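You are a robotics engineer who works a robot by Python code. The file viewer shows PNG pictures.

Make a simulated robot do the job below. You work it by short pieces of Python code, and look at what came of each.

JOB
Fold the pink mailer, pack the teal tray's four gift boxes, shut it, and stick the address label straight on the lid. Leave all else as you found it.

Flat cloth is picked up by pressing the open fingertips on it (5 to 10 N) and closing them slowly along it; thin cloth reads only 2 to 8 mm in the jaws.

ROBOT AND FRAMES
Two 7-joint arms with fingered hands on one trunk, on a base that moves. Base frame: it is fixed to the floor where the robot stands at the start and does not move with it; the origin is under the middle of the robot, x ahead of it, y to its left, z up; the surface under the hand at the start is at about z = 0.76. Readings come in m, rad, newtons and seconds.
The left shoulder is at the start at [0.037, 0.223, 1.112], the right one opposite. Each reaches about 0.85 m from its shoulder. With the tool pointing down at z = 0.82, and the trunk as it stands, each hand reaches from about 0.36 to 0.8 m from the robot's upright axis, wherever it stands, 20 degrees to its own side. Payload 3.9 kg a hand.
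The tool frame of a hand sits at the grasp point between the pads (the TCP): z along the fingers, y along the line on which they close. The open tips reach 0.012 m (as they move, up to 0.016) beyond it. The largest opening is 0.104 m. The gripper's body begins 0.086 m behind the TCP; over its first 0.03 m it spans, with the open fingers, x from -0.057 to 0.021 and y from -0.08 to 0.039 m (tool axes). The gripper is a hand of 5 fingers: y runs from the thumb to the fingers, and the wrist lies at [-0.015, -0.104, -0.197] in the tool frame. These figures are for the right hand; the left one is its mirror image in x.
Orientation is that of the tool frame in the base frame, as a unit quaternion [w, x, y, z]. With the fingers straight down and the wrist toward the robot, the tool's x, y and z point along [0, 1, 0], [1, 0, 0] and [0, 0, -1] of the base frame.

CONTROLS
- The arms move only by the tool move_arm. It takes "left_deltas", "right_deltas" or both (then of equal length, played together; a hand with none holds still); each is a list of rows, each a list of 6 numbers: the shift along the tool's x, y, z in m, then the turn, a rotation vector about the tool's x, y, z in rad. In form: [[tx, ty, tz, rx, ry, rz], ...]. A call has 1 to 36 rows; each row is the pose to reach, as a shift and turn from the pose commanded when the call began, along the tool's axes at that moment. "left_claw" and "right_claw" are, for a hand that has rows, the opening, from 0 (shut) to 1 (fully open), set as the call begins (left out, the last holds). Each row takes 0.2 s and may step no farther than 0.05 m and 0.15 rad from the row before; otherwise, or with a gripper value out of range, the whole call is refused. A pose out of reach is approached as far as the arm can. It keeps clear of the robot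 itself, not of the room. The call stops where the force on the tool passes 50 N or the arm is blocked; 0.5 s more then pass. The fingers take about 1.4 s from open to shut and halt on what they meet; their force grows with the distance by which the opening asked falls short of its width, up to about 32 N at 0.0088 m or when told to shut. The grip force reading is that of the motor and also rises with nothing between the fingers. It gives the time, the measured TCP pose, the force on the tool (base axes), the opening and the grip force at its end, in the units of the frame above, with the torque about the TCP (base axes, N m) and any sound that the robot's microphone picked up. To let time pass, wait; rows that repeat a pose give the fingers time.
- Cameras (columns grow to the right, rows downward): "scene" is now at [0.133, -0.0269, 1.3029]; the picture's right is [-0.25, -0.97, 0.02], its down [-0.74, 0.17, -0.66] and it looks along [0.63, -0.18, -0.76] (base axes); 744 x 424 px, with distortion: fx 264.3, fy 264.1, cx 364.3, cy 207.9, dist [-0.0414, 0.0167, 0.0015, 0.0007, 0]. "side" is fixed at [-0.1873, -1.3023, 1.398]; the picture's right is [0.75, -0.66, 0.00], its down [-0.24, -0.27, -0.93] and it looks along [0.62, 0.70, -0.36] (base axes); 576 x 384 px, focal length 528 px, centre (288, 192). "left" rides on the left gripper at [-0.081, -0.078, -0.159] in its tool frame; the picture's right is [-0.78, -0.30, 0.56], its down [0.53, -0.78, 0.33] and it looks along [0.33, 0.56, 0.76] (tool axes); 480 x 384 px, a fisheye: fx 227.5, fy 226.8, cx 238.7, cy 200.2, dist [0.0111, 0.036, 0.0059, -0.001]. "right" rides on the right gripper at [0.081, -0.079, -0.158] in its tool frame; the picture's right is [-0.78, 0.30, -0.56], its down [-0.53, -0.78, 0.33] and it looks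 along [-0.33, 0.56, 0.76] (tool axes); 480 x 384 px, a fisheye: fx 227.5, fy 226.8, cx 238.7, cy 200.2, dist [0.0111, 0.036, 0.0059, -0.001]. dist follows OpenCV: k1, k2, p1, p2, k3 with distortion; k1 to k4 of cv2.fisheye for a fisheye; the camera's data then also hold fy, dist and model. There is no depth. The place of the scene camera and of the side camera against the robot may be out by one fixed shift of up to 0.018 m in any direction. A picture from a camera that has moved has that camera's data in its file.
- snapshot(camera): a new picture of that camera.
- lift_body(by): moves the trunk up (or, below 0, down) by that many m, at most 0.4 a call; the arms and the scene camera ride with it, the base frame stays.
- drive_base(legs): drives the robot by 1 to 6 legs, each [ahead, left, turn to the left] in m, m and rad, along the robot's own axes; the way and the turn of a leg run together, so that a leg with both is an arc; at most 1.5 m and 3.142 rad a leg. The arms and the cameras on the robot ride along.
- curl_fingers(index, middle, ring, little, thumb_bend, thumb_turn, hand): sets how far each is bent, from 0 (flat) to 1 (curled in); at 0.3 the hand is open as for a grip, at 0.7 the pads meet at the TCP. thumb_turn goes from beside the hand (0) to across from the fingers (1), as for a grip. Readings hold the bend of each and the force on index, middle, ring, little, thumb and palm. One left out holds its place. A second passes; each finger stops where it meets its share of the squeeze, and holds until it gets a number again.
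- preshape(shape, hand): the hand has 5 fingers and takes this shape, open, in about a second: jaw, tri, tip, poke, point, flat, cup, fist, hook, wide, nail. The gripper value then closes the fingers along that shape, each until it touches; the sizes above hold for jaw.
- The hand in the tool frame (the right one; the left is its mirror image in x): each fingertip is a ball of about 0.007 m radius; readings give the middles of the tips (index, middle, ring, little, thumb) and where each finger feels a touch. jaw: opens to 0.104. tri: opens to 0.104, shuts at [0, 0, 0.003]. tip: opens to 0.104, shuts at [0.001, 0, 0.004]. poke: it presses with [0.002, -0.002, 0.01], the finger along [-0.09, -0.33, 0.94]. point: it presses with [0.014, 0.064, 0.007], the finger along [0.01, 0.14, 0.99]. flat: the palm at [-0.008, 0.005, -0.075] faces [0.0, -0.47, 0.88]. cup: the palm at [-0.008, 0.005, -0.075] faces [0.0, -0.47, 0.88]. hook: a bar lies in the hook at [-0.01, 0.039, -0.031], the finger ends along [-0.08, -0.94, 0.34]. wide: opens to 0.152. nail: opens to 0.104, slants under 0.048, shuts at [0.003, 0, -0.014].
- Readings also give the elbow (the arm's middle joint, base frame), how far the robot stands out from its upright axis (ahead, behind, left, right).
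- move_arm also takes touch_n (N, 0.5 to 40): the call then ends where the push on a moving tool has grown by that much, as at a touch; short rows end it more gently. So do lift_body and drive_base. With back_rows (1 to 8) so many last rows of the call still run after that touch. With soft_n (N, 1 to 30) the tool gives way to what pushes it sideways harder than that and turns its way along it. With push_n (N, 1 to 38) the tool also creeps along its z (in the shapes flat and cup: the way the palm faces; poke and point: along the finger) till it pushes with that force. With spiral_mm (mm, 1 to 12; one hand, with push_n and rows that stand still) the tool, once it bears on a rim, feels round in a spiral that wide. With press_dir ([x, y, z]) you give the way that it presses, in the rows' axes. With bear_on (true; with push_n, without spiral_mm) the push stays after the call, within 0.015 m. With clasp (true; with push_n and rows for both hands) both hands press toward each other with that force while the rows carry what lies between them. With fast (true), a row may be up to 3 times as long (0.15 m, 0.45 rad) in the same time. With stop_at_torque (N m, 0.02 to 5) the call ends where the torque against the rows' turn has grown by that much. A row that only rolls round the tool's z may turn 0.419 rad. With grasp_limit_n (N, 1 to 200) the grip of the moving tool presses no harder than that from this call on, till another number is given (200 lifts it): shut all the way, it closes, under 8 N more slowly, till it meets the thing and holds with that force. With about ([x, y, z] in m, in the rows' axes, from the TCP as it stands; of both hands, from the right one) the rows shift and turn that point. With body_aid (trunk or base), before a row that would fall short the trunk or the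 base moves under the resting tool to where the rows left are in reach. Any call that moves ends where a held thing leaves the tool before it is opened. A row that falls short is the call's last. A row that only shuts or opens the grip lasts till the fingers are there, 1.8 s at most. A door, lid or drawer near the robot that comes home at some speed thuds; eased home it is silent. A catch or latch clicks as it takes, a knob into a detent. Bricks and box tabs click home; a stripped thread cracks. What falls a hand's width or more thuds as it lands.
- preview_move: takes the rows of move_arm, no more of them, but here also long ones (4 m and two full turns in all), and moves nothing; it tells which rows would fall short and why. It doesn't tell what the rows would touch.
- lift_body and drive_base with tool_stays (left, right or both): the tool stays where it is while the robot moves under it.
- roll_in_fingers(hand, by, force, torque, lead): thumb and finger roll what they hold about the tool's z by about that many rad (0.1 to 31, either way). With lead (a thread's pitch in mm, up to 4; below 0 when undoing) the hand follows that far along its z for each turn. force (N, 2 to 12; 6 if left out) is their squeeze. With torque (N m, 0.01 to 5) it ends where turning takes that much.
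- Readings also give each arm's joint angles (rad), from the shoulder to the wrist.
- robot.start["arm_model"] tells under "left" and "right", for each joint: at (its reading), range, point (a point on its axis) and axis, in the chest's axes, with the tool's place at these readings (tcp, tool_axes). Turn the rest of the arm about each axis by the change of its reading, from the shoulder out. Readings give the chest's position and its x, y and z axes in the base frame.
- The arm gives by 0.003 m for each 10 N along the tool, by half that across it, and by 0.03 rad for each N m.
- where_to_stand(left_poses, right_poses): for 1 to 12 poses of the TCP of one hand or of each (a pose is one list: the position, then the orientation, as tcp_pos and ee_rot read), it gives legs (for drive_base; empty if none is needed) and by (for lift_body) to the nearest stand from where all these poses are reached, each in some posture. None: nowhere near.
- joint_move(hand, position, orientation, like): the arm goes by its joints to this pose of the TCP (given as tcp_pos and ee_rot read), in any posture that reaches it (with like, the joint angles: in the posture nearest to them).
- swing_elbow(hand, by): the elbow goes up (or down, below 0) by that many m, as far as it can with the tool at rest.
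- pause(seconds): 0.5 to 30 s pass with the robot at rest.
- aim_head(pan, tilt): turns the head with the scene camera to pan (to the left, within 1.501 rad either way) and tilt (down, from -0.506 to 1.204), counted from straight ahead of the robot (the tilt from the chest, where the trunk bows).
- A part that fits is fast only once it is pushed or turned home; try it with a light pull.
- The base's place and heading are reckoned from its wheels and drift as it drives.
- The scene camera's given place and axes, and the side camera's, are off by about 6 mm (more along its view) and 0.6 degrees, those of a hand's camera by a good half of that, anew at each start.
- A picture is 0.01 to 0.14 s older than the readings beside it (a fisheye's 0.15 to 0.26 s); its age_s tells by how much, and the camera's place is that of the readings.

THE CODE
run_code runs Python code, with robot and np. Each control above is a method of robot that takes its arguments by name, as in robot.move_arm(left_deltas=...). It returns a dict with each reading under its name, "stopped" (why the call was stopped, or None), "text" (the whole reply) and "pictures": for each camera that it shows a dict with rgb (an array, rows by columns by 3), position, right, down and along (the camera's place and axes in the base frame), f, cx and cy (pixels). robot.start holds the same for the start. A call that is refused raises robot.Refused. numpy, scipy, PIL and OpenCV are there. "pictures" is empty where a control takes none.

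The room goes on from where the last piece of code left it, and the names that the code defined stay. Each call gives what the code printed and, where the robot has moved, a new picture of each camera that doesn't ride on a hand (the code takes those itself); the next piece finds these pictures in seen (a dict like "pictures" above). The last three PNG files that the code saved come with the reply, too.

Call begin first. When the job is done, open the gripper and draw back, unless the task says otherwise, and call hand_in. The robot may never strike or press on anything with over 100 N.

Request:
begin()

```text
The code runs in /workdir/runs/start0.
clock: 0.0
left_tcp_pos: [0.6029, 0.0467, 1.0281]
left_ee_rot: [-0.001, 0.707, 0.708, 0.0]
left_wrist_force: [0.3, 0.3, 0.2]
left_wrist_torque: [0.0, -0.01, -0.02]
left_gripper_width: 0.1035
left_gripper_force: 0.2
left_shape: jaw
left_bend: [0.3, 0.3, 0.3, 0.3, 0.3, 0.97]
left_finger forces: [0.0, 0.0, 0.0, 0.0, 0.0, 0.0]
left_fingertips: [[-0.0063, 0.0577, 0.0023], [0.0103, 0.0589, 0.0033], [0.0277, 0.0594, -0.0006], [0.0427, 0.0567, -0.0189], [-0.0005, -0.0587, 0.002]]
left_joint angles: [1.445, 0.192, -0.843, 1.442, 0.639, -1.798, 0.806]
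left_elbow: [0.3529, 0.2712, 1.0529]
right_tcp_pos: [0.415, -0.3995, 0.9984]
right_ee_rot: [-0.001, 0.707, 0.707, 0.0]
right_wrist_force: [-0.4, 0.0, -0.1]
right_wrist_torque: [0.02, 0.0, 0.0]
right_gripper_width: 0.1034
right_gripper_force: 0.0
right_shape: jaw
right_bend: [0.3, 0.3, 0.3, 0.3, 0.3, 0.97]
right_finger forces: [0.0, 0.1, 0.0, 0.1, 0.0, 0.0]
right_fingertips: [[0.006, 0.0585, 0.0029], [-0.0107, 0.0586, 0.0043], [-0.0285, 0.0585, -0.0002], [-0.0434, 0.0565, -0.0194], [-0.0002, -0.0585, 0.0021]]
right_joint angles: [0.405, 1.765, -0.138, 2.126, 1.475, -1.072, 0.6]
right_elbow: [0.0388, -0.5487, 1.1786]
trunk travel left (down, up): [-0.231, 0.16]
robot x, y, heading: [-0.0017, -0.0003, 0.003]
stands out: [0.679, 0.402, 0.345, 0.62]
chest position: [-0.0015, -0.0026, 1.1161]
chest axes: [[0.9955, 0.0002, -0.0943], [0.0, 1.0, 0.0018], [0.0943, -0.0018, 0.9955]]
head pan, tilt: [-0.25, 0.764]
at 0 s; pictures: scene, side
```

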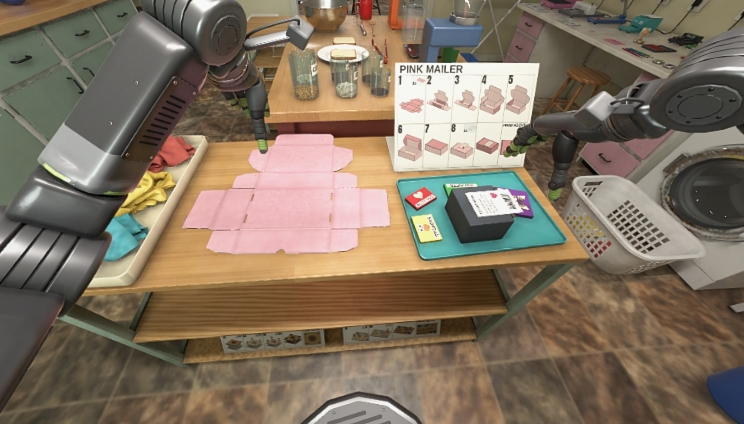

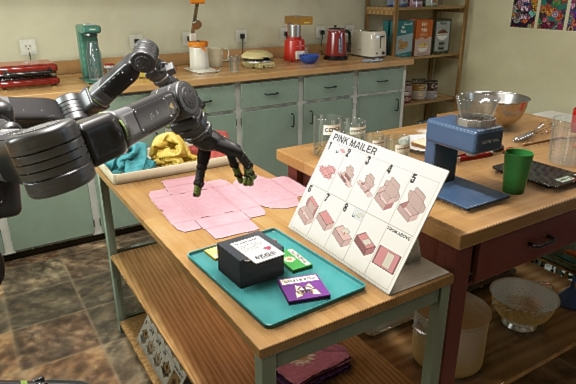

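```python
import numpy as np, cv2
from PIL import Image
st=robot.start
print(st.keys())
for k,v in st['pictures'].items():
    print(k,{a:(b if a!='rgb' else b.shape) for a,b in v.items()})
print(st['arm_model'])
def save(img,name,scale=1,crop=None):
    a=np.array(img)
    if crop is not None:
        x0,y0,x1,y1=crop; a=a[y0:y1,x0:x1]
    if scale!=1:
        a=cv2.resize(a,None,fx=scale,fy=scale,interpolation=cv2.INTER_CUBIC)
    Image.fromarray(a).save(name)
save(st['pictures']['scene']['rgb'],'a.png',6,(380,50,560,190))
r=robot.snapshot(camera='right'); print(r.keys()); 
R0=r['pictures']['right']; save(R0['rgb'],'b.png',2)
l=robot.snapshot(camera='left'); L0=l['pictures']['left']; save(L0['rgb'],'c.png',2)
print({a:(b if a!='rgb' else b.shape) for a,b in R0.items()})
```

```text
dict_keys(['stopped', 'text', 'clock', 'left_tcp_pos', 'left_ee_rot', 'left_wrist_force', 'left_wrist_torque', 'left_gripper_width', 'left_gripper_force', 'left_shape', 'left_bend', 'left_finger forces', 'left_fingertips', 'left_joint angles', 'left_elbow', 'right_tcp_pos', 'right_ee_rot', 'right_wrist_force', 'right_wrist_torque', 'right_gripper_width', 'right_gripper_force', 'right_shape', 'right_bend', 'right_finger forces', 'right_fingertips', 'right_joint angles', 'right_elbow', 'trunk travel left (down, up)', 'robot x, y, heading', 'stands out', 'chest position', 'chest axes', 'head pan, tilt', 'pictures', 'arm_model'])
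scene {'position': array([ 0.133 , -0.0269,  1.3029]), 'right': array([-0.2458, -0.9691,  0.0215]), 'down': array([-0.7355,  0.172 , -0.6553]), 'along': array([ 0.6314, -0.1769, -0.755 ]), 'f': 264.3, 'cx': 364.3, 'cy': 207.9, 'fy': 264.1, 'dist': array([-0.0414,  0.0167,  0.0015,  0.0007,  0.    ]), 'model': 'radial', 'age_s': 0.033, 'rgb': (424, 744, 3)}
right {'position': array([ 0.3358, -0.3177,  1.1579]), 'right': array([ 0.2967, -0.7771,  0.5552]), 'down': array([-0.7772, -0.5343, -0.3325]), 'along': array([ 0.5549, -0.3328, -0.7624]), 'f': 227.5, 'cx': 238.7, 'cy': 200.2, 'fy': 226.8, 'dist': array([ 0.0111,  0.036 ,  0.0059, -0.001 ]), 'model': 'fisheye', 'age_s': 0.2, 'rgb': (384, 480, 3)}
left {'position': array([ 0.5245, -0.0336,  1.1883]), 'right': array([-0.2959, -0.7752, -0.5581]), 'down': array([-0.7765,  0.5355, -0.3321]), 'along': array([ 0.5563,  0.3351, -0.7604]), 'f': 227.5, 'cx': 238.7, 'cy': 200.2, 'fy': 226.8, 'dist': array([ 0.0111,  0.036 ,  0.0059, -0.001 ]), 'model': 'fisheye', 'age_s': 0.196, 'rgb': (384, 480, 3)}
side {'position': array([-0.1873, -1.3023,  1.398 ]), 'right': array([ 0.7505, -0.6609,  0.    ]), 'down': array([-0.2375, -0.2698, -0.9332]), 'along': array([ 0.6167,  0.7003, -0.3594]), 'f': 527.5, 'cx': 288.0, 'cy': 192.0, 'age_s': 0.042, 'rgb': (384, 576, 3)}
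{'left': {'at': [1.44513, 0.19146, -0.8423, 1.44251, 0.63792, -1.79786, 0.80582], 'range': [[-1.15192, 2.96706], [-0.40143, 2.56563], [-2.56563, 2.56563], [0.03491, 2.51327], [-2.86234, 2.86234], [-2.00713, 2.00713], [-3.00197, 3.00197]], 'point': [[0.0386, 0.1555, 0.0003], [0.0387, 0.225, 0.0001], [0.1344, 0.2437, -0.0119], [0.3623, 0.2727, -0.027], [0.4145, 0.2105, 0.0292], [0.4857, 0.0663, 0.1574], [0.5229, 0.0662, 0.1168]], 'axis': [[-0.0002, -1.0, 0.0018], [0.1242, 0.0018, 0.9923], [-0.9741, -0.19, 0.1223], [0.033, -0.655, -0.7549], [-0.3463, 0.701, -0.6234], [-0.5319, -0.6941, -0.4851], [-0.675, 0.0016, 0.7378]], 'slides': [False, False, False, False, False, False, False], 'tcp': [0.6085, 0.0509, -0.029], 'tool_axes': [[-0.0006, 1.0, -0.0027], [0.9955, 0.0008, 0.095], [0.095, -0.0026, -0.9955]]}, 'right': {'at': [0.40544, 1.76453, -0.13718, 2.12651, 1.47463, -1.07128, 0.59987], 'range': [[-1.15192, 2.96706], [-0.40143, 2.56563], [-2.56563, 2.56563], [0.03491, 2.51327], [-2.86234, 2.86234], [-2.00713, 2.00713], [-3.00197, 3.00197]], 'point': [[0.0386, -0.1515, 0.0008], [0.0386, -0.2211, 0.0009], [0.0311, -0.3175, 0.0185], [0.0328, -0.5429, 0.0648], [0.1248, -0.5119, 0.0836], [0.3012, -0.41, 0.1112], [0.3383, -0.4102, 0.0706]], 'axis': [[-0.0002, -1.0, 0.0018], [-0.9184, -0.0006, -0.3956], [-0.0763, -0.981, 0.1785], [-0.2589, 0.1924, 0.9466], [0.8582, 0.4955, 0.134], [0.4163, -0.8247, 0.3829], [0.6746, -0.0021, -0.7382]], 'slides': [False, False, False, False, False, False, False], 'tcp': [0.4239, -0.3956, -0.0754], 'tool_axes': [[0.0004, 1.0, -0.0025], [0.9955, -0.0002, 0.0945], [0.0945, -0.0025, -0.9955]]}}
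dict_keys(['stopped', 'text', 'taken', 'pictures'])
{'position': array([ 0.3358, -0.3177,  1.1579]), 'right': array([ 0.2967, -0.7771,  0.5552]), 'down': array([-0.7772, -0.5343, -0.3325]), 'along': array([ 0.5549, -0.3328, -0.7624]), 'f': 227.5, 'cx': 238.7, 'cy': 200.2, 'fy': 226.8, 'dist': array([ 0.0111,  0.036 ,  0.0059, -0.001 ]), 'model': 'fisheye', 'age_s': 0.2, 'rgb': (384, 480, 3)}
at 0 s; pictures: a.png, b.png, c.png
```

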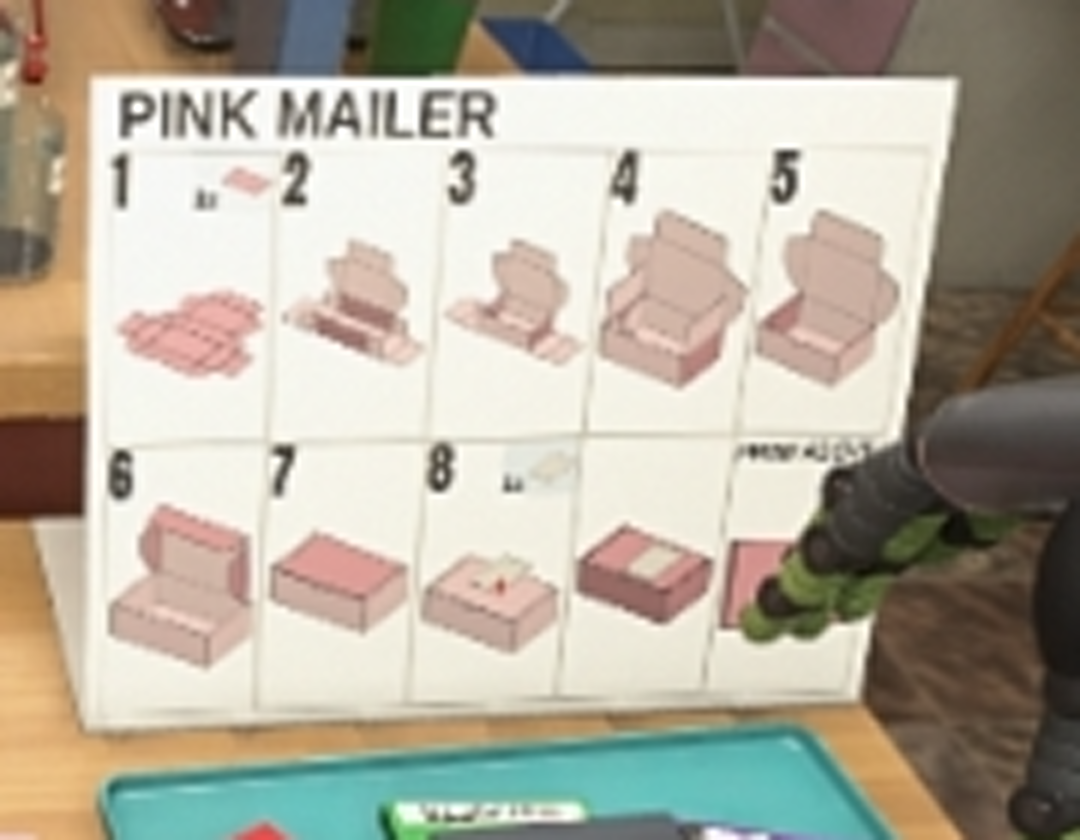

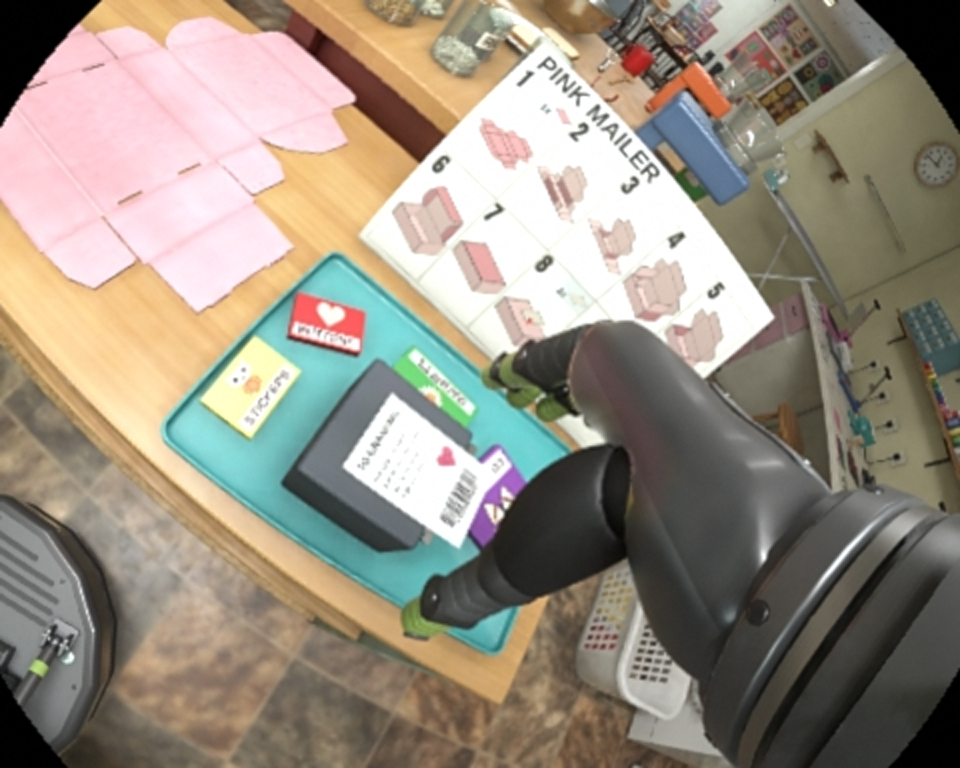

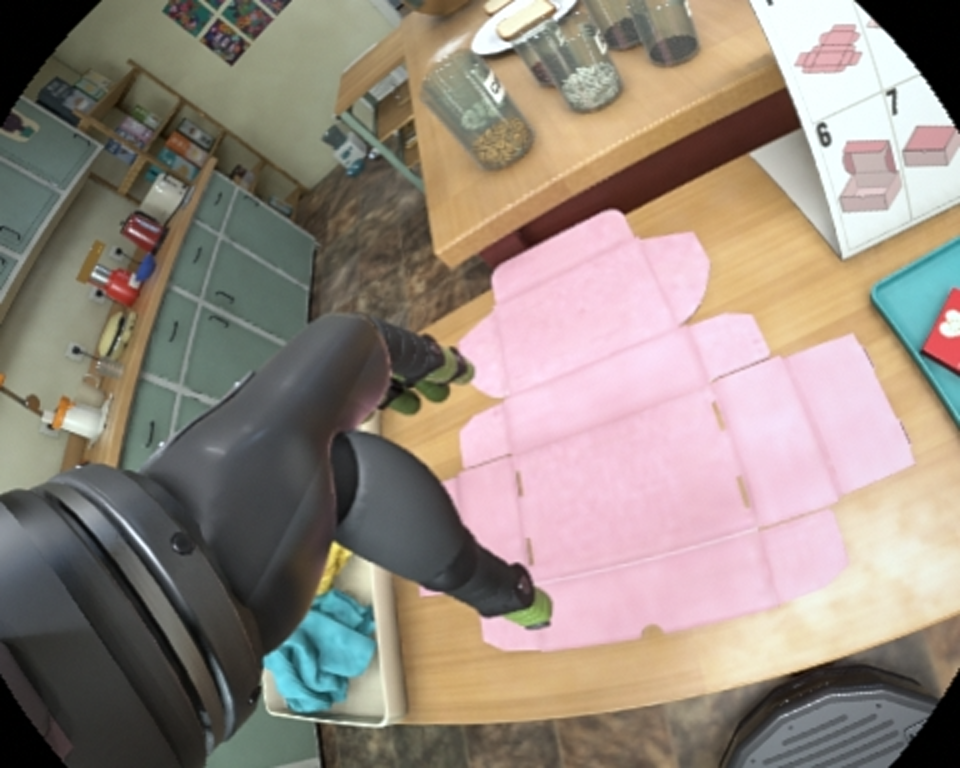

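```python
lib = r'''
import numpy as np, cv2, time
from PIL import Image
from scipy.spatial.transform import Rotation as Rot, Slerp
np.set_printoptions(precision=4, suppress=True, linewidth=160)
A=np.array
def save(img,name,scale=1,crop=None):
    a=np.array(img)
    if crop is not None:
        x0,y0,x1,y1=crop; a=a[max(y0,0):y1,max(x0,0):x1]
    if scale!=1:
        a=cv2.resize(a,None,fx=scale,fy=scale,interpolation=cv2.INTER_CUBIC)
    Image.fromarray(a).save(name)
def camR(c):
    M=np.stack([c['right'],c['down'],c['along']],1)
    u,s,vt=np.linalg.svd(M); return u@vt
def proj(c,P):
    P=np.asarray(P,float); sh=P.shape[:-1]; P=P.reshape(-1,3)
    q=(P-c['position'])@camR(c)
    m=c.get('model')
    fx=c['f']; fy=c.get('fy',fx)
    if m=='fisheye':
        r=np.hypot(q[:,0],q[:,1]); th=np.arctan2(r,q[:,2]); k=c['dist']
        td=th*(1+k[0]*th**2+k[1]*th**4+k[2]*th**6+k[3]*th**8)
        s=td/np.maximum(r,1e-9); x=q[:,0]*s; y=q[:,1]*s
        bad=th>1.5
    else:
        z=np.maximum(q[:,2],1e-6); x=q[:,0]/z; y=q[:,1]/z; bad=q[:,2]<1e-3
        if m=='radial':
            k1,k2,p1,p2,k3=c['dist']; r2=x*x+y*y; d=1+k1*r2+k2*r2**2+k3*r2**3
            x,y=x*d+2*p1*x*y+p2*(r2+2*x*x), y*d+p1*(r2+2*y*y)+2*p2*x*y
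    uv=np.stack([x*fx+c['cx'],y*fy+c['cy']],1); uv[bad]=-1e4
    return uv.reshape(sh+(2,))
def ray(c,uv):
    uv=np.asarray(uv,float).reshape(-1,2); fx=c['f']; fy=c.get('fy',fx)
    x=(uv[:,0]-c['cx'])/fx; y=(uv[:,1]-c['cy'])/fy; m=c.get('model')
    if m=='fisheye':
        td=np.hypot(x,y); th=td.copy(); k=c['dist']
        for i in range(30):
            f=th*(1+k[0]*th**2+k[1]*th**4+k[2]*th**6+k[3]*th**8)-td
            d=1+3*k[0]*th**2+5*k[1]*th**4+7*k[2]*th**6+9*k[3]*th**8
            th-=f/d
        s=np.sin(th)/np.maximum(td,1e-9); q=np.stack([x*s,y*s,np.cos(th)],1)
    else:
        if m=='radial':
            k1,k2,p1,p2,k3=c['dist']; x0,y0=x.copy(),y.copy()
            for i in range(40):
                r2=x*x+y*y; d=1+k1*r2+k2*r2**2+k3*r2**3
                x=(x0-2*p1*x*y-p2*(r2+2*x*x))/d; y=(y0-p1*(r2+2*y*y)-2*p2*x*y)/d
        q=np.stack([x,y,np.ones_like(x)],1); q/=np.linalg.norm(q,axis=1)[:,None]
    return q@camR(c).T
def hit(c,uv,z):
    d=ray(c,uv); t=(z-c['position'][2])/d[:,2]; r=c['position']+d*t[:,None]
    return r[0] if len(r)==1 else r
def tri(obs):
    M=np.zeros((3,3)); b=np.zeros(3); L=[]
    for c,uv in obs:
        d=ray(c,uv)[0]; Q=np.eye(3)-np.outer(d,d); M+=Q; b+=Q@c['position']; L.append((Q,c['position']))
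    p=np.linalg.solve(M,b); return p,[round(float(np.linalg.norm(Q@(p-o))),4) for Q,o in L]
def ortho(c,z,xr,yr,res=0.0005,grid=0.05,name=None):
    # up = +x, left = +y
    xs=np.arange(xr[1],xr[0],-res); ys=np.arange(yr[1],yr[0],-res)
    X,Y=np.meshgrid(xs,ys,indexing='ij'); P=np.stack([X,Y,np.full_like(X,z)],-1)
    uv=proj(c,P).astype(np.float32)
    im=cv2.remap(c['rgb'],uv[...,0],uv[...,1],cv2.INTER_CUBIC)
    if grid:
        ov=im.copy()
        for x in np.arange(np.ceil(xr[0]/grid)*grid,xr[1],grid):
            r=int(round((xr[1]-x)/res)); cv2.line(ov,(0,r),(im.shape[1],r),(0,0,255),1)
        for y in np.arange(np.ceil(yr[0]/grid)*grid,yr[1],grid):
            r=int(round((yr[1]-y)/res)); cv2.line(ov,(r,0),(r,im.shape[0]),(0,0,255),1)
        im=cv2.addWeighted(im,0.75,ov,0.25,0)
        for x in np.arange(np.ceil(xr[0]/grid)*grid,xr[1],grid):
            r=int(round((xr[1]-x)/res)); cv2.putText(im,'%.2f'%x,(0,r-2),0,0.4,(0,0,160),1)
        for y in np.arange(np.ceil(yr[0]/grid)*grid,yr[1],grid):
            r=int(round((yr[1]-y)/res)); cv2.putText(im,'%.2f'%y,(r+2,12),0,0.4,(0,0,160),1)
    if name: Image.fromarray(im).save(name)
    return im
def look(c,target,fov=0.25,size=800,name=None,up=(0,0,1),pts=None):
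    # virtual pinhole view aimed at target; fov = width in m at the target
    target=A(target,float); d=target-c['position']; D=np.linalg.norm(d); d=d/D
    r=np.cross(d,up); r/=np.linalg.norm(r); dn=np.cross(d,r)
    W=size; H=int(size*0.75); f=W*D/fov
    U,V=np.meshgrid(np.arange(W)-W/2,np.arange(H)-H/2)
    P=c['position']+d*f+U[...,None]*r+V[...,None]*dn
    uv=proj(c,P).astype(np.float32)
    im=cv2.remap(c['rgb'],uv[...,0],uv[...,1],cv2.INTER_CUBIC)
    vc=dict(position=c['position'],right=r,down=dn,along=d,f=f,cx=W/2,cy=H/2,rgb=im)
    if pts is not None:
        im=im.copy()
        for p in proj(vc,A(pts)).reshape(-1,2): cv2.circle(im,(int(round(p[0])),int(round(p[1]))),2,(0,0,255),-1)
    if name: Image.fromarray(im).save(name)
    return vc
def q2R(q): return Rot.from_quat([q[1],q[2],q[3],q[0]]).as_matrix()
def R2q(R):
    q=Rot.from_matrix(R).as_quat(); return [float(q[3]),float(q[0]),float(q[1]),float(q[2])]
def rv(v): return Rot.from_rotvec(v).as_matrix()
def Rx(d): return rv([np.radians(d),0,0])
def Ry(d): return rv([0,np.radians(d),0])
def Rz(d): return rv([0,0,np.radians(d)])
RD=A([[0,1,0],[1,0,0],[0,0,-1.]])
'''
open('/workdir/runs/start0/lib1.py','w').write(lib); exec(lib)
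S0=st['pictures']['scene']
ortho(S0,0.76,(0.25,0.9),(-0.65,0.5),res=0.001,name='a.png')
ortho(L0,0.76,(0.3,0.85),(-0.25,0.3),res=0.0006,name='b.png')
ortho(R0,0.76,(0.25,0.85),(-0.6,0.1),res=0.0007,name='c.png')
```

```text
at 0 s; pictures: a.png, b.png, c.png
```

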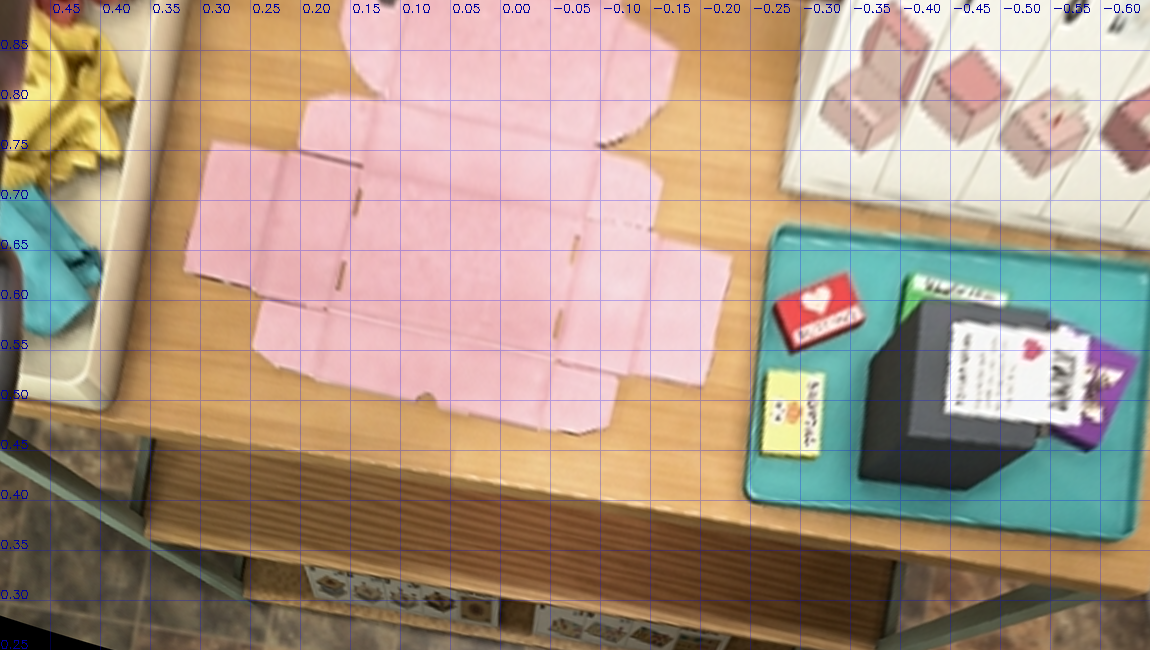

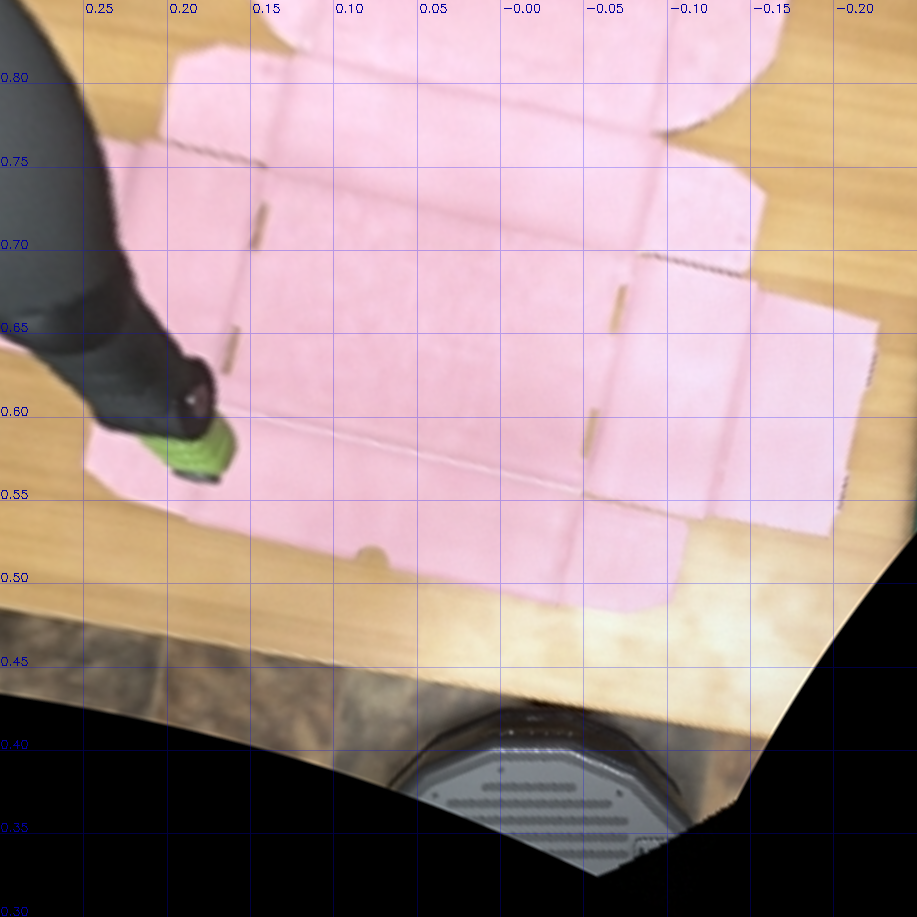

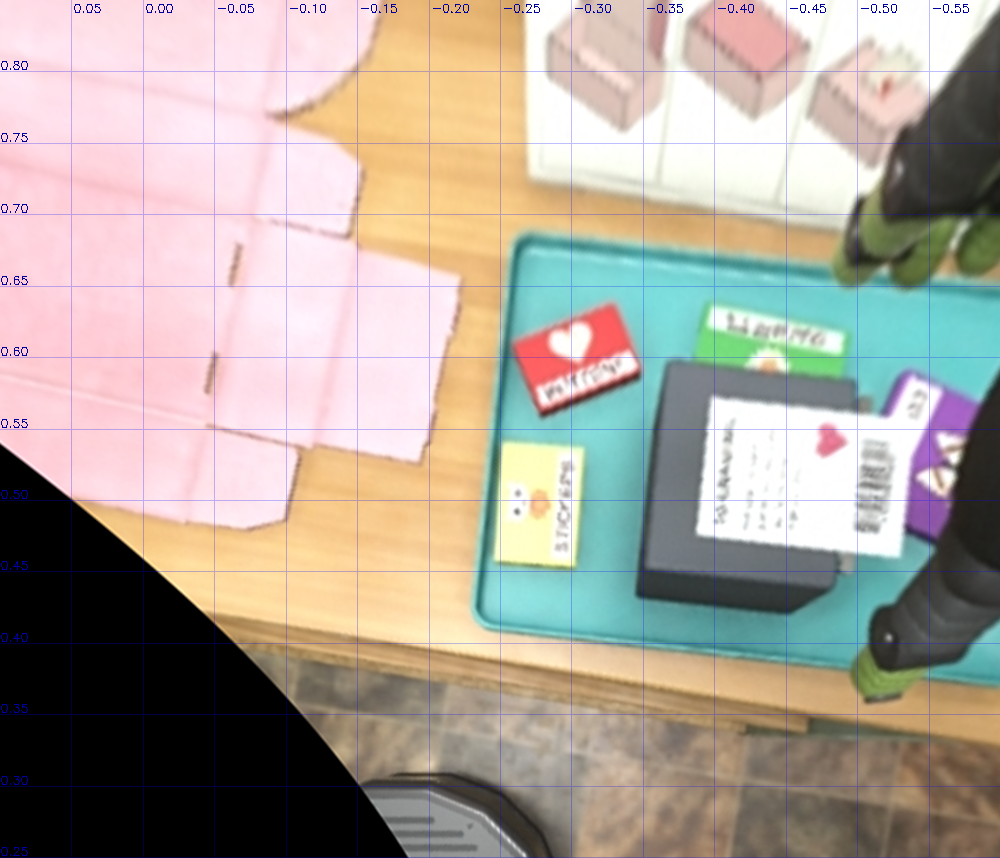

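```python
lib2 = r'''
H=('left','right')
class G: pass
def upd(r):
    G.r=r
    return r
def meas(h,r=None):
    r=r or G.r
    return A(r[h+'_tcp_pos'],float), q2R(r[h+'_ee_rot'])
def sync(h=None):
    for k in ([h] if h else H): G.cmd[k]=meas(k)
def brief(r=None,hands=H):
    r=r or G.r
    s='t=%.1f stopped=%s'%(r['clock'],r['stopped'])
    for h in hands:
        s+='\n %s p=%s F=%s w=%.4f ff=%s'%(h,A(r[h+'_tcp_pos']),A(r[h+'_wrist_force']),r[h+'_gripper_width'],r[h+'_finger forces'])
    for k in r:
        if 'sound' in k or 'heard' in k: s+='\n %s: %s'%(k,r[k])
    ex=[ln for ln in r['text'].split('\n') if not any(ln.startswith(k) for k in ('left_','right_','clock','trunk travel','robot x','stands out','chest ','head pan'))]
    if ex: s+='\n  '+' | '.join(ex)
    print(s)
def interp(a,b,t):
    d=Rot.from_matrix(a[1].T@b[1]).as_rotvec()
    return a[0]+(b[0]-a[0])*t, a[1]@rv(d*t)
def pdist(a,b):
    return np.linalg.norm(a[0]-b[0]), np.linalg.norm(Rot.from_matrix(a[1].T@b[1]).as_rotvec())
def rows_of(h,poses,base=None):
    p0,R0=base or G.cmd[h]
    return [[float(v) for v in np.r_[R0.T@(p-p0),Rot.from_matrix(R0.T@R).as_rotvec()]] for p,R in poses]
def densify(paths,step,astep):
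    # paths: dict hand-> list of poses (equal length)
    n=len(next(iter(paths.values()))); out={h:[] for h in paths}; cur={h:G.cmd[h] for h in paths}
    for i in range(n):
        k=1
        for h in paths:
            d,a=pdist(cur[h],paths[h][i]); k=max(k,int(np.ceil(d/step-1e-6)),int(np.ceil(a/astep-1e-6)))
        for h in paths:
            out[h]+=[interp(cur[h],paths[h][i],(j+1)/k) for j in range(k)]; cur[h]=paths[h][i]
    return out
def norm_path(x):
    if x is None: return None
    if isinstance(x,tuple): x=[x]
    return [(A(p,float),A(R,float)) for p,R in x]
def go(left=None,right=None,step=0.035,astep=0.12,lc=None,rc=None,quiet=False,**kw):
    paths={h:norm_path(x) for h,x in (('left',left),('right',right)) if x is not None}
    D=densify(paths,step,astep); n=len(next(iter(D.values())))
    nch=int(np.ceil(n/36)); size=int(np.ceil(n/nch))
    for i in range(0,n,size):
        args=dict(kw)
        for h in D: args[h+'_deltas']=rows_of(h,D[h][i:i+size])
        if i==0:
            if lc is not None: args['left_claw']=lc
            if rc is not None: args['right_claw']=rc
        r=upd(robot.move_arm(**args))
        if r['stopped'] or 'push_n' in kw or 'soft_n' in kw:
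            for h in D: sync(h)
            if r['stopped']: break
        else:
            for h in D:
                G.cmd[h]=D[h][min(i+size,n)-1]
                d,a=pdist(G.cmd[h],meas(h))
                if d>0.006 or a>0.06:
                    print('!! %s off by %.4f m %.3f rad'%(h,d,a))
                    if np.linalg.norm(r[h+'_wrist_force'])<3: sync(h)
    if not quiet or r['stopped']: brief(r,list(D))
    return r
def prev(left=None,right=None):
    args={}
    for h,x in (('left',left),('right',right)):
        if x is not None: args[h+'_deltas']=rows_of(h,norm_path(x))
    r=robot.preview_move(**args); print(r['text']); return r
def snap(cam):
    c=robot.snapshot(camera=cam)['pictures'][cam]; G.pics.append((cam,c)); return c
def camrel(h):
    sx=1 if h=='right' else -1
    return A([0.081*sx,-0.079,-0.158]), A([-0.33*sx,0.56,0.76])
'''
open('/workdir/runs/start0/lib2.py','w').write(lib2); exec(lib2)
G.r=st; G.cmd={}; G.pics=[]; sync()
D0=st['pictures']['side']
for nm,s,d,r_ in [('TL',(395.5,62.5),(334,129),(542/2,38/2)),('TR',(540,63),(448,172),(774/2,318/2)),('BL',(394,171.5),(289,226),(360/2,236/2)),('BR',(524,167),(388,294),None)]:
    obs=[(S0,s),(D0,d)]+([(R0,r_)] if r_ else [])
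    print(nm,tri(obs))
save(D0['rgb'],'a.png',5,(170,180,400,340))
print(robot.preview_move.__doc__)
```

```text
TL (array([ 0.8615, -0.3007,  1.0298]), [0.0067, 0.0041, 0.0076])
TR (array([ 0.7911, -0.7166,  1.0265]), [0.0062, 0.0007, 0.0065])
BL (array([ 0.7148, -0.2778,  0.7666]), [0.0076, 0.0034, 0.0055])
BR (array([ 0.6362, -0.6963,  0.7699]), [0.0037, 0.0037])
None
at 0 s; pictures: a.png
```

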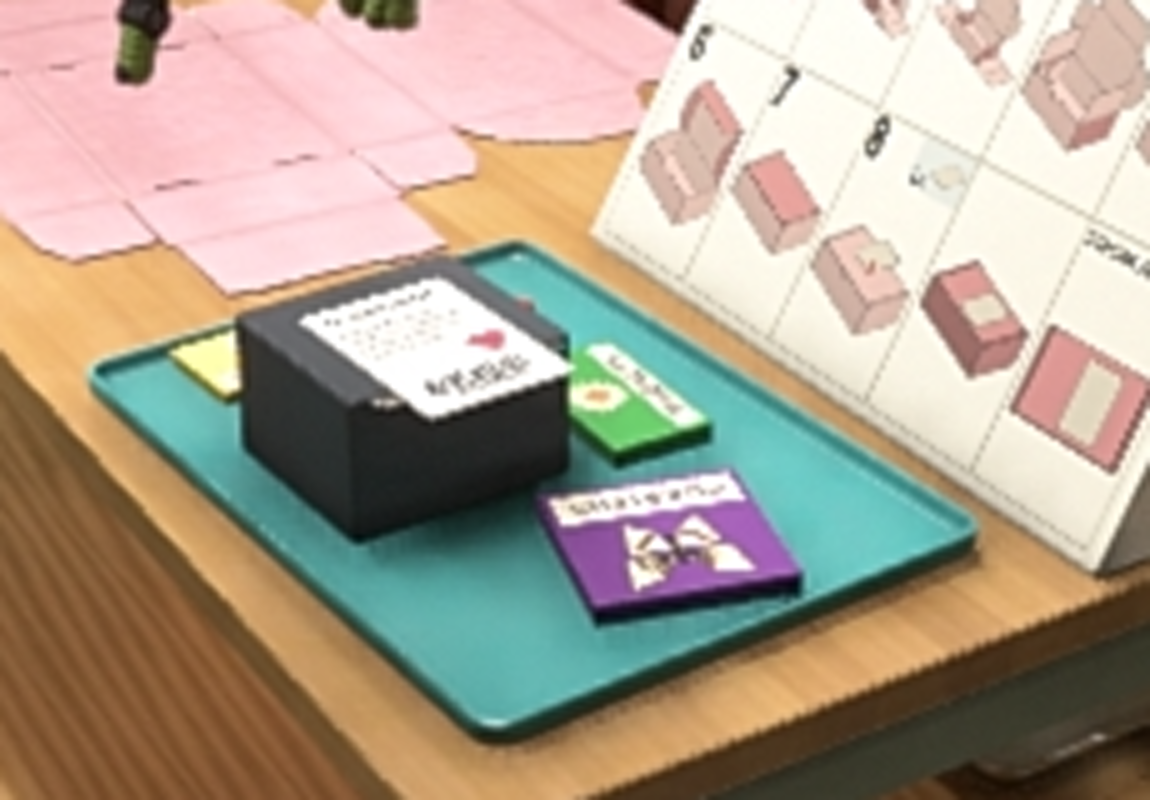

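```python
r=go(right=(A([0.60,-0.47,0.98]),Ry(-10)@RD))
c1=snap('right')
TL=A([0.8615,-0.3007,1.0298]);TR=A([0.7911,-0.7166,1.0265]);BL=A([0.7148,-0.2778,0.7666])
def cardview(c,name,u=(-0.03,1.03),v=(-0.03,1.03),W=1300):
    us=np.linspace(*u,W); Hh=int(W*(v[1]-v[0])*0.30/((u[1]-u[0])*0.42)); vs=np.linspace(*v,Hh)
    U,V=np.meshgrid(us,vs); P=TL+U[...,None]*(TR-TL)+V[...,None]*(BL-TL)
    uv=proj(c,P).astype(np.float32); im=cv2.remap(c['rgb'],uv[...,0],uv[...,1],cv2.INTER_LANCZOS4); Image.fromarray(im).save(name)
cardview(c1,'a.png'); save(c1['rgb'],'b.png',2)
```

```text
t=2.5 stopped=None
 right p=[ 0.5979 -0.4668  0.9804] F=[0.2 0.4 0. ] w=0.1036 ff=[0.0, 0.0, 0.1, 0.1, 0.0, 0.0]
  right joints allow a turn about the tool's z of: [0.0, -1.222]
at 2 s; pictures: scene, side, a.png, b.png
```

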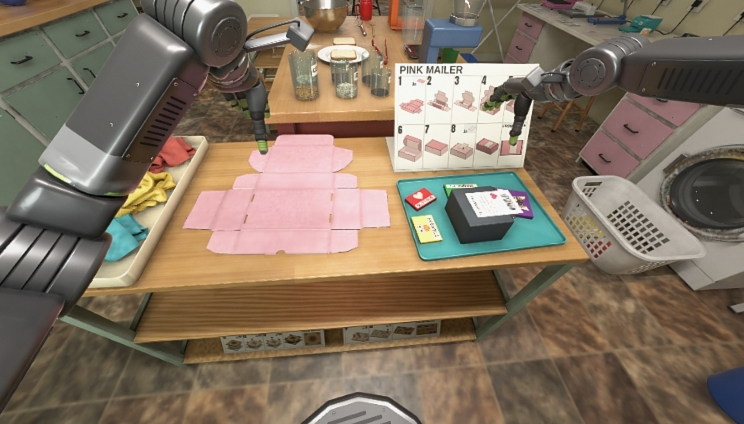

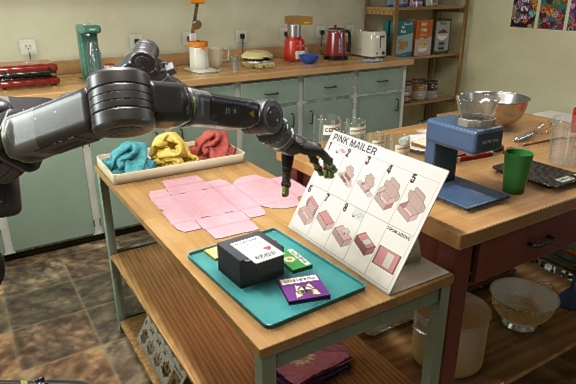

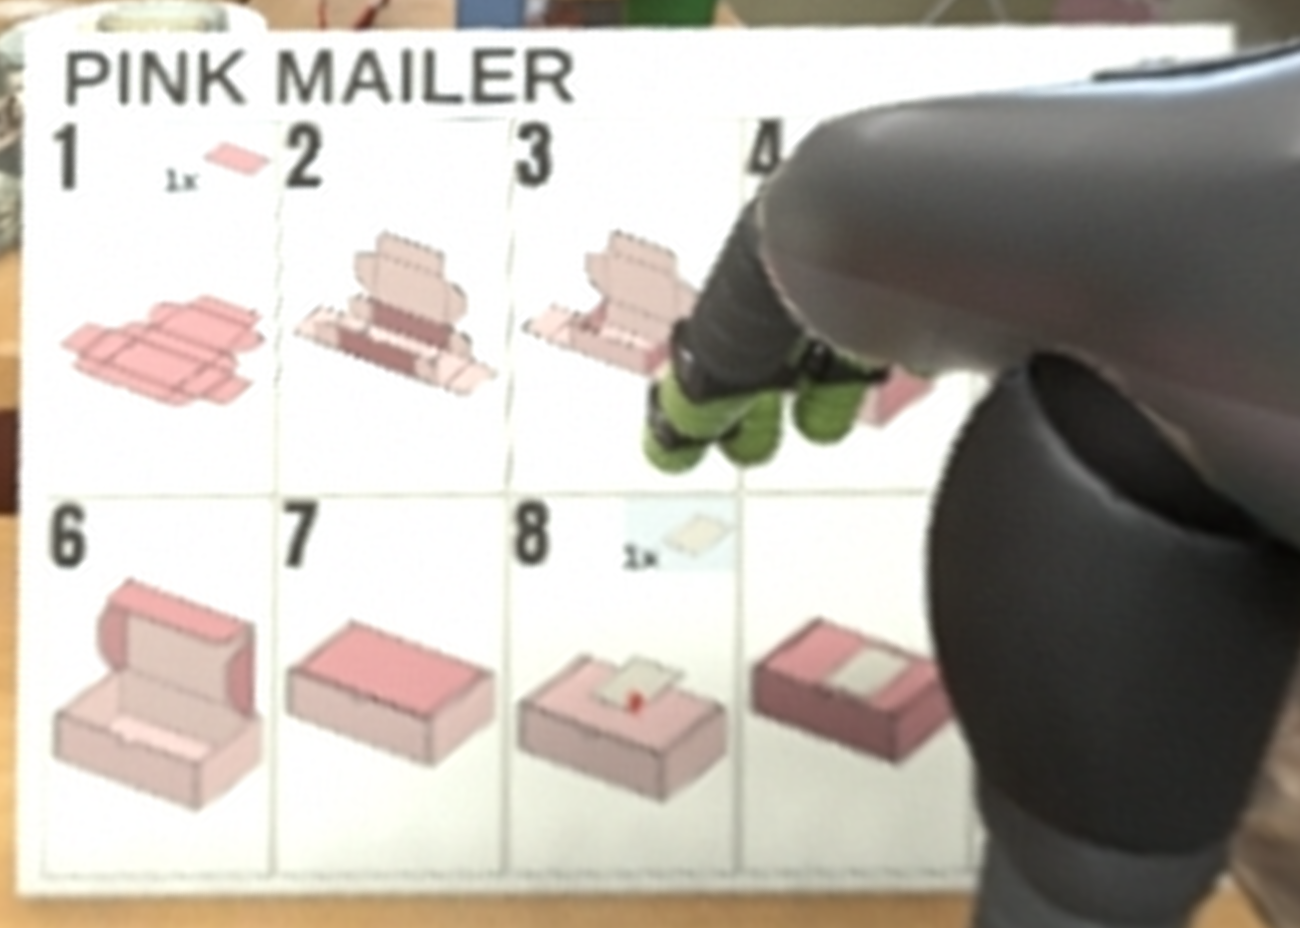

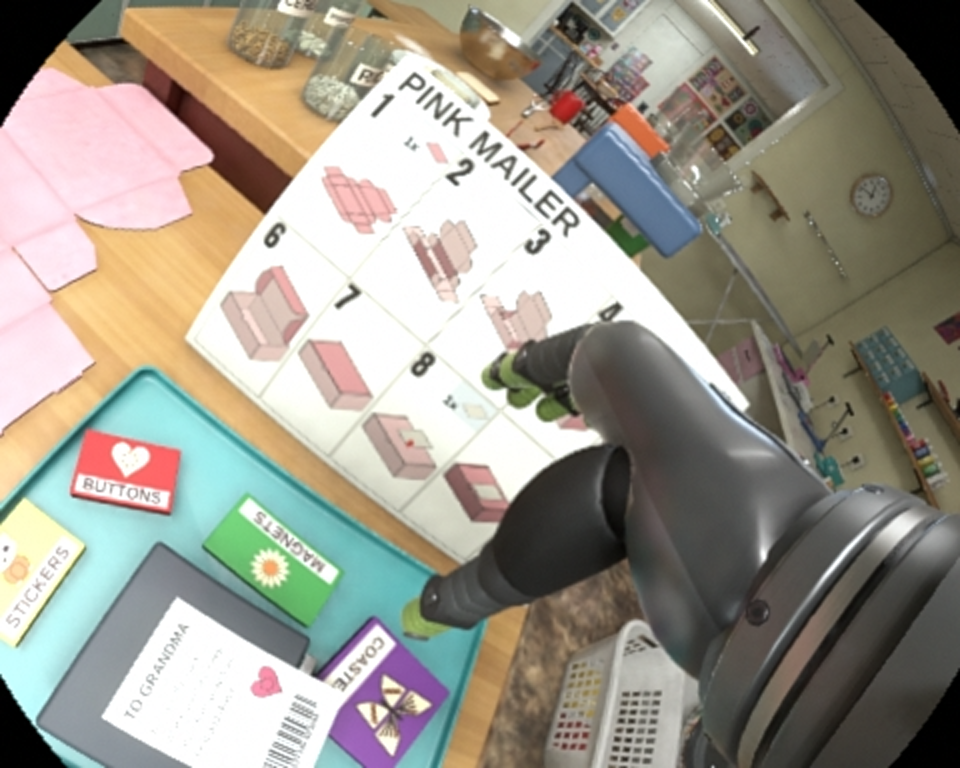

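```python
r=go(right=(A([0.55,-0.66,0.99]),Rz(-25)@Ry(-5)@RD))
c2=snap('right')
cardview(c2,'a.png',u=(0.3,1.03)); save(c2['rgb'],'b.png',2)
cardview(seen['scene'],'c.png',u=(0.5,1.03),v=(0.5,1.03),W=800)
```

```text
t=4.1 stopped=None
 right p=[ 0.5488 -0.6599  0.9906] F=[0.6 0.4 0.3] w=0.1036 ff=[0.0, 0.0, 0.1, 0.0, 0.0, 0.0]
  right joints allow a turn about the tool's z of: [1.571, -0.698]
at 4 s; pictures: scene, side, a.png, b.png, c.png
```

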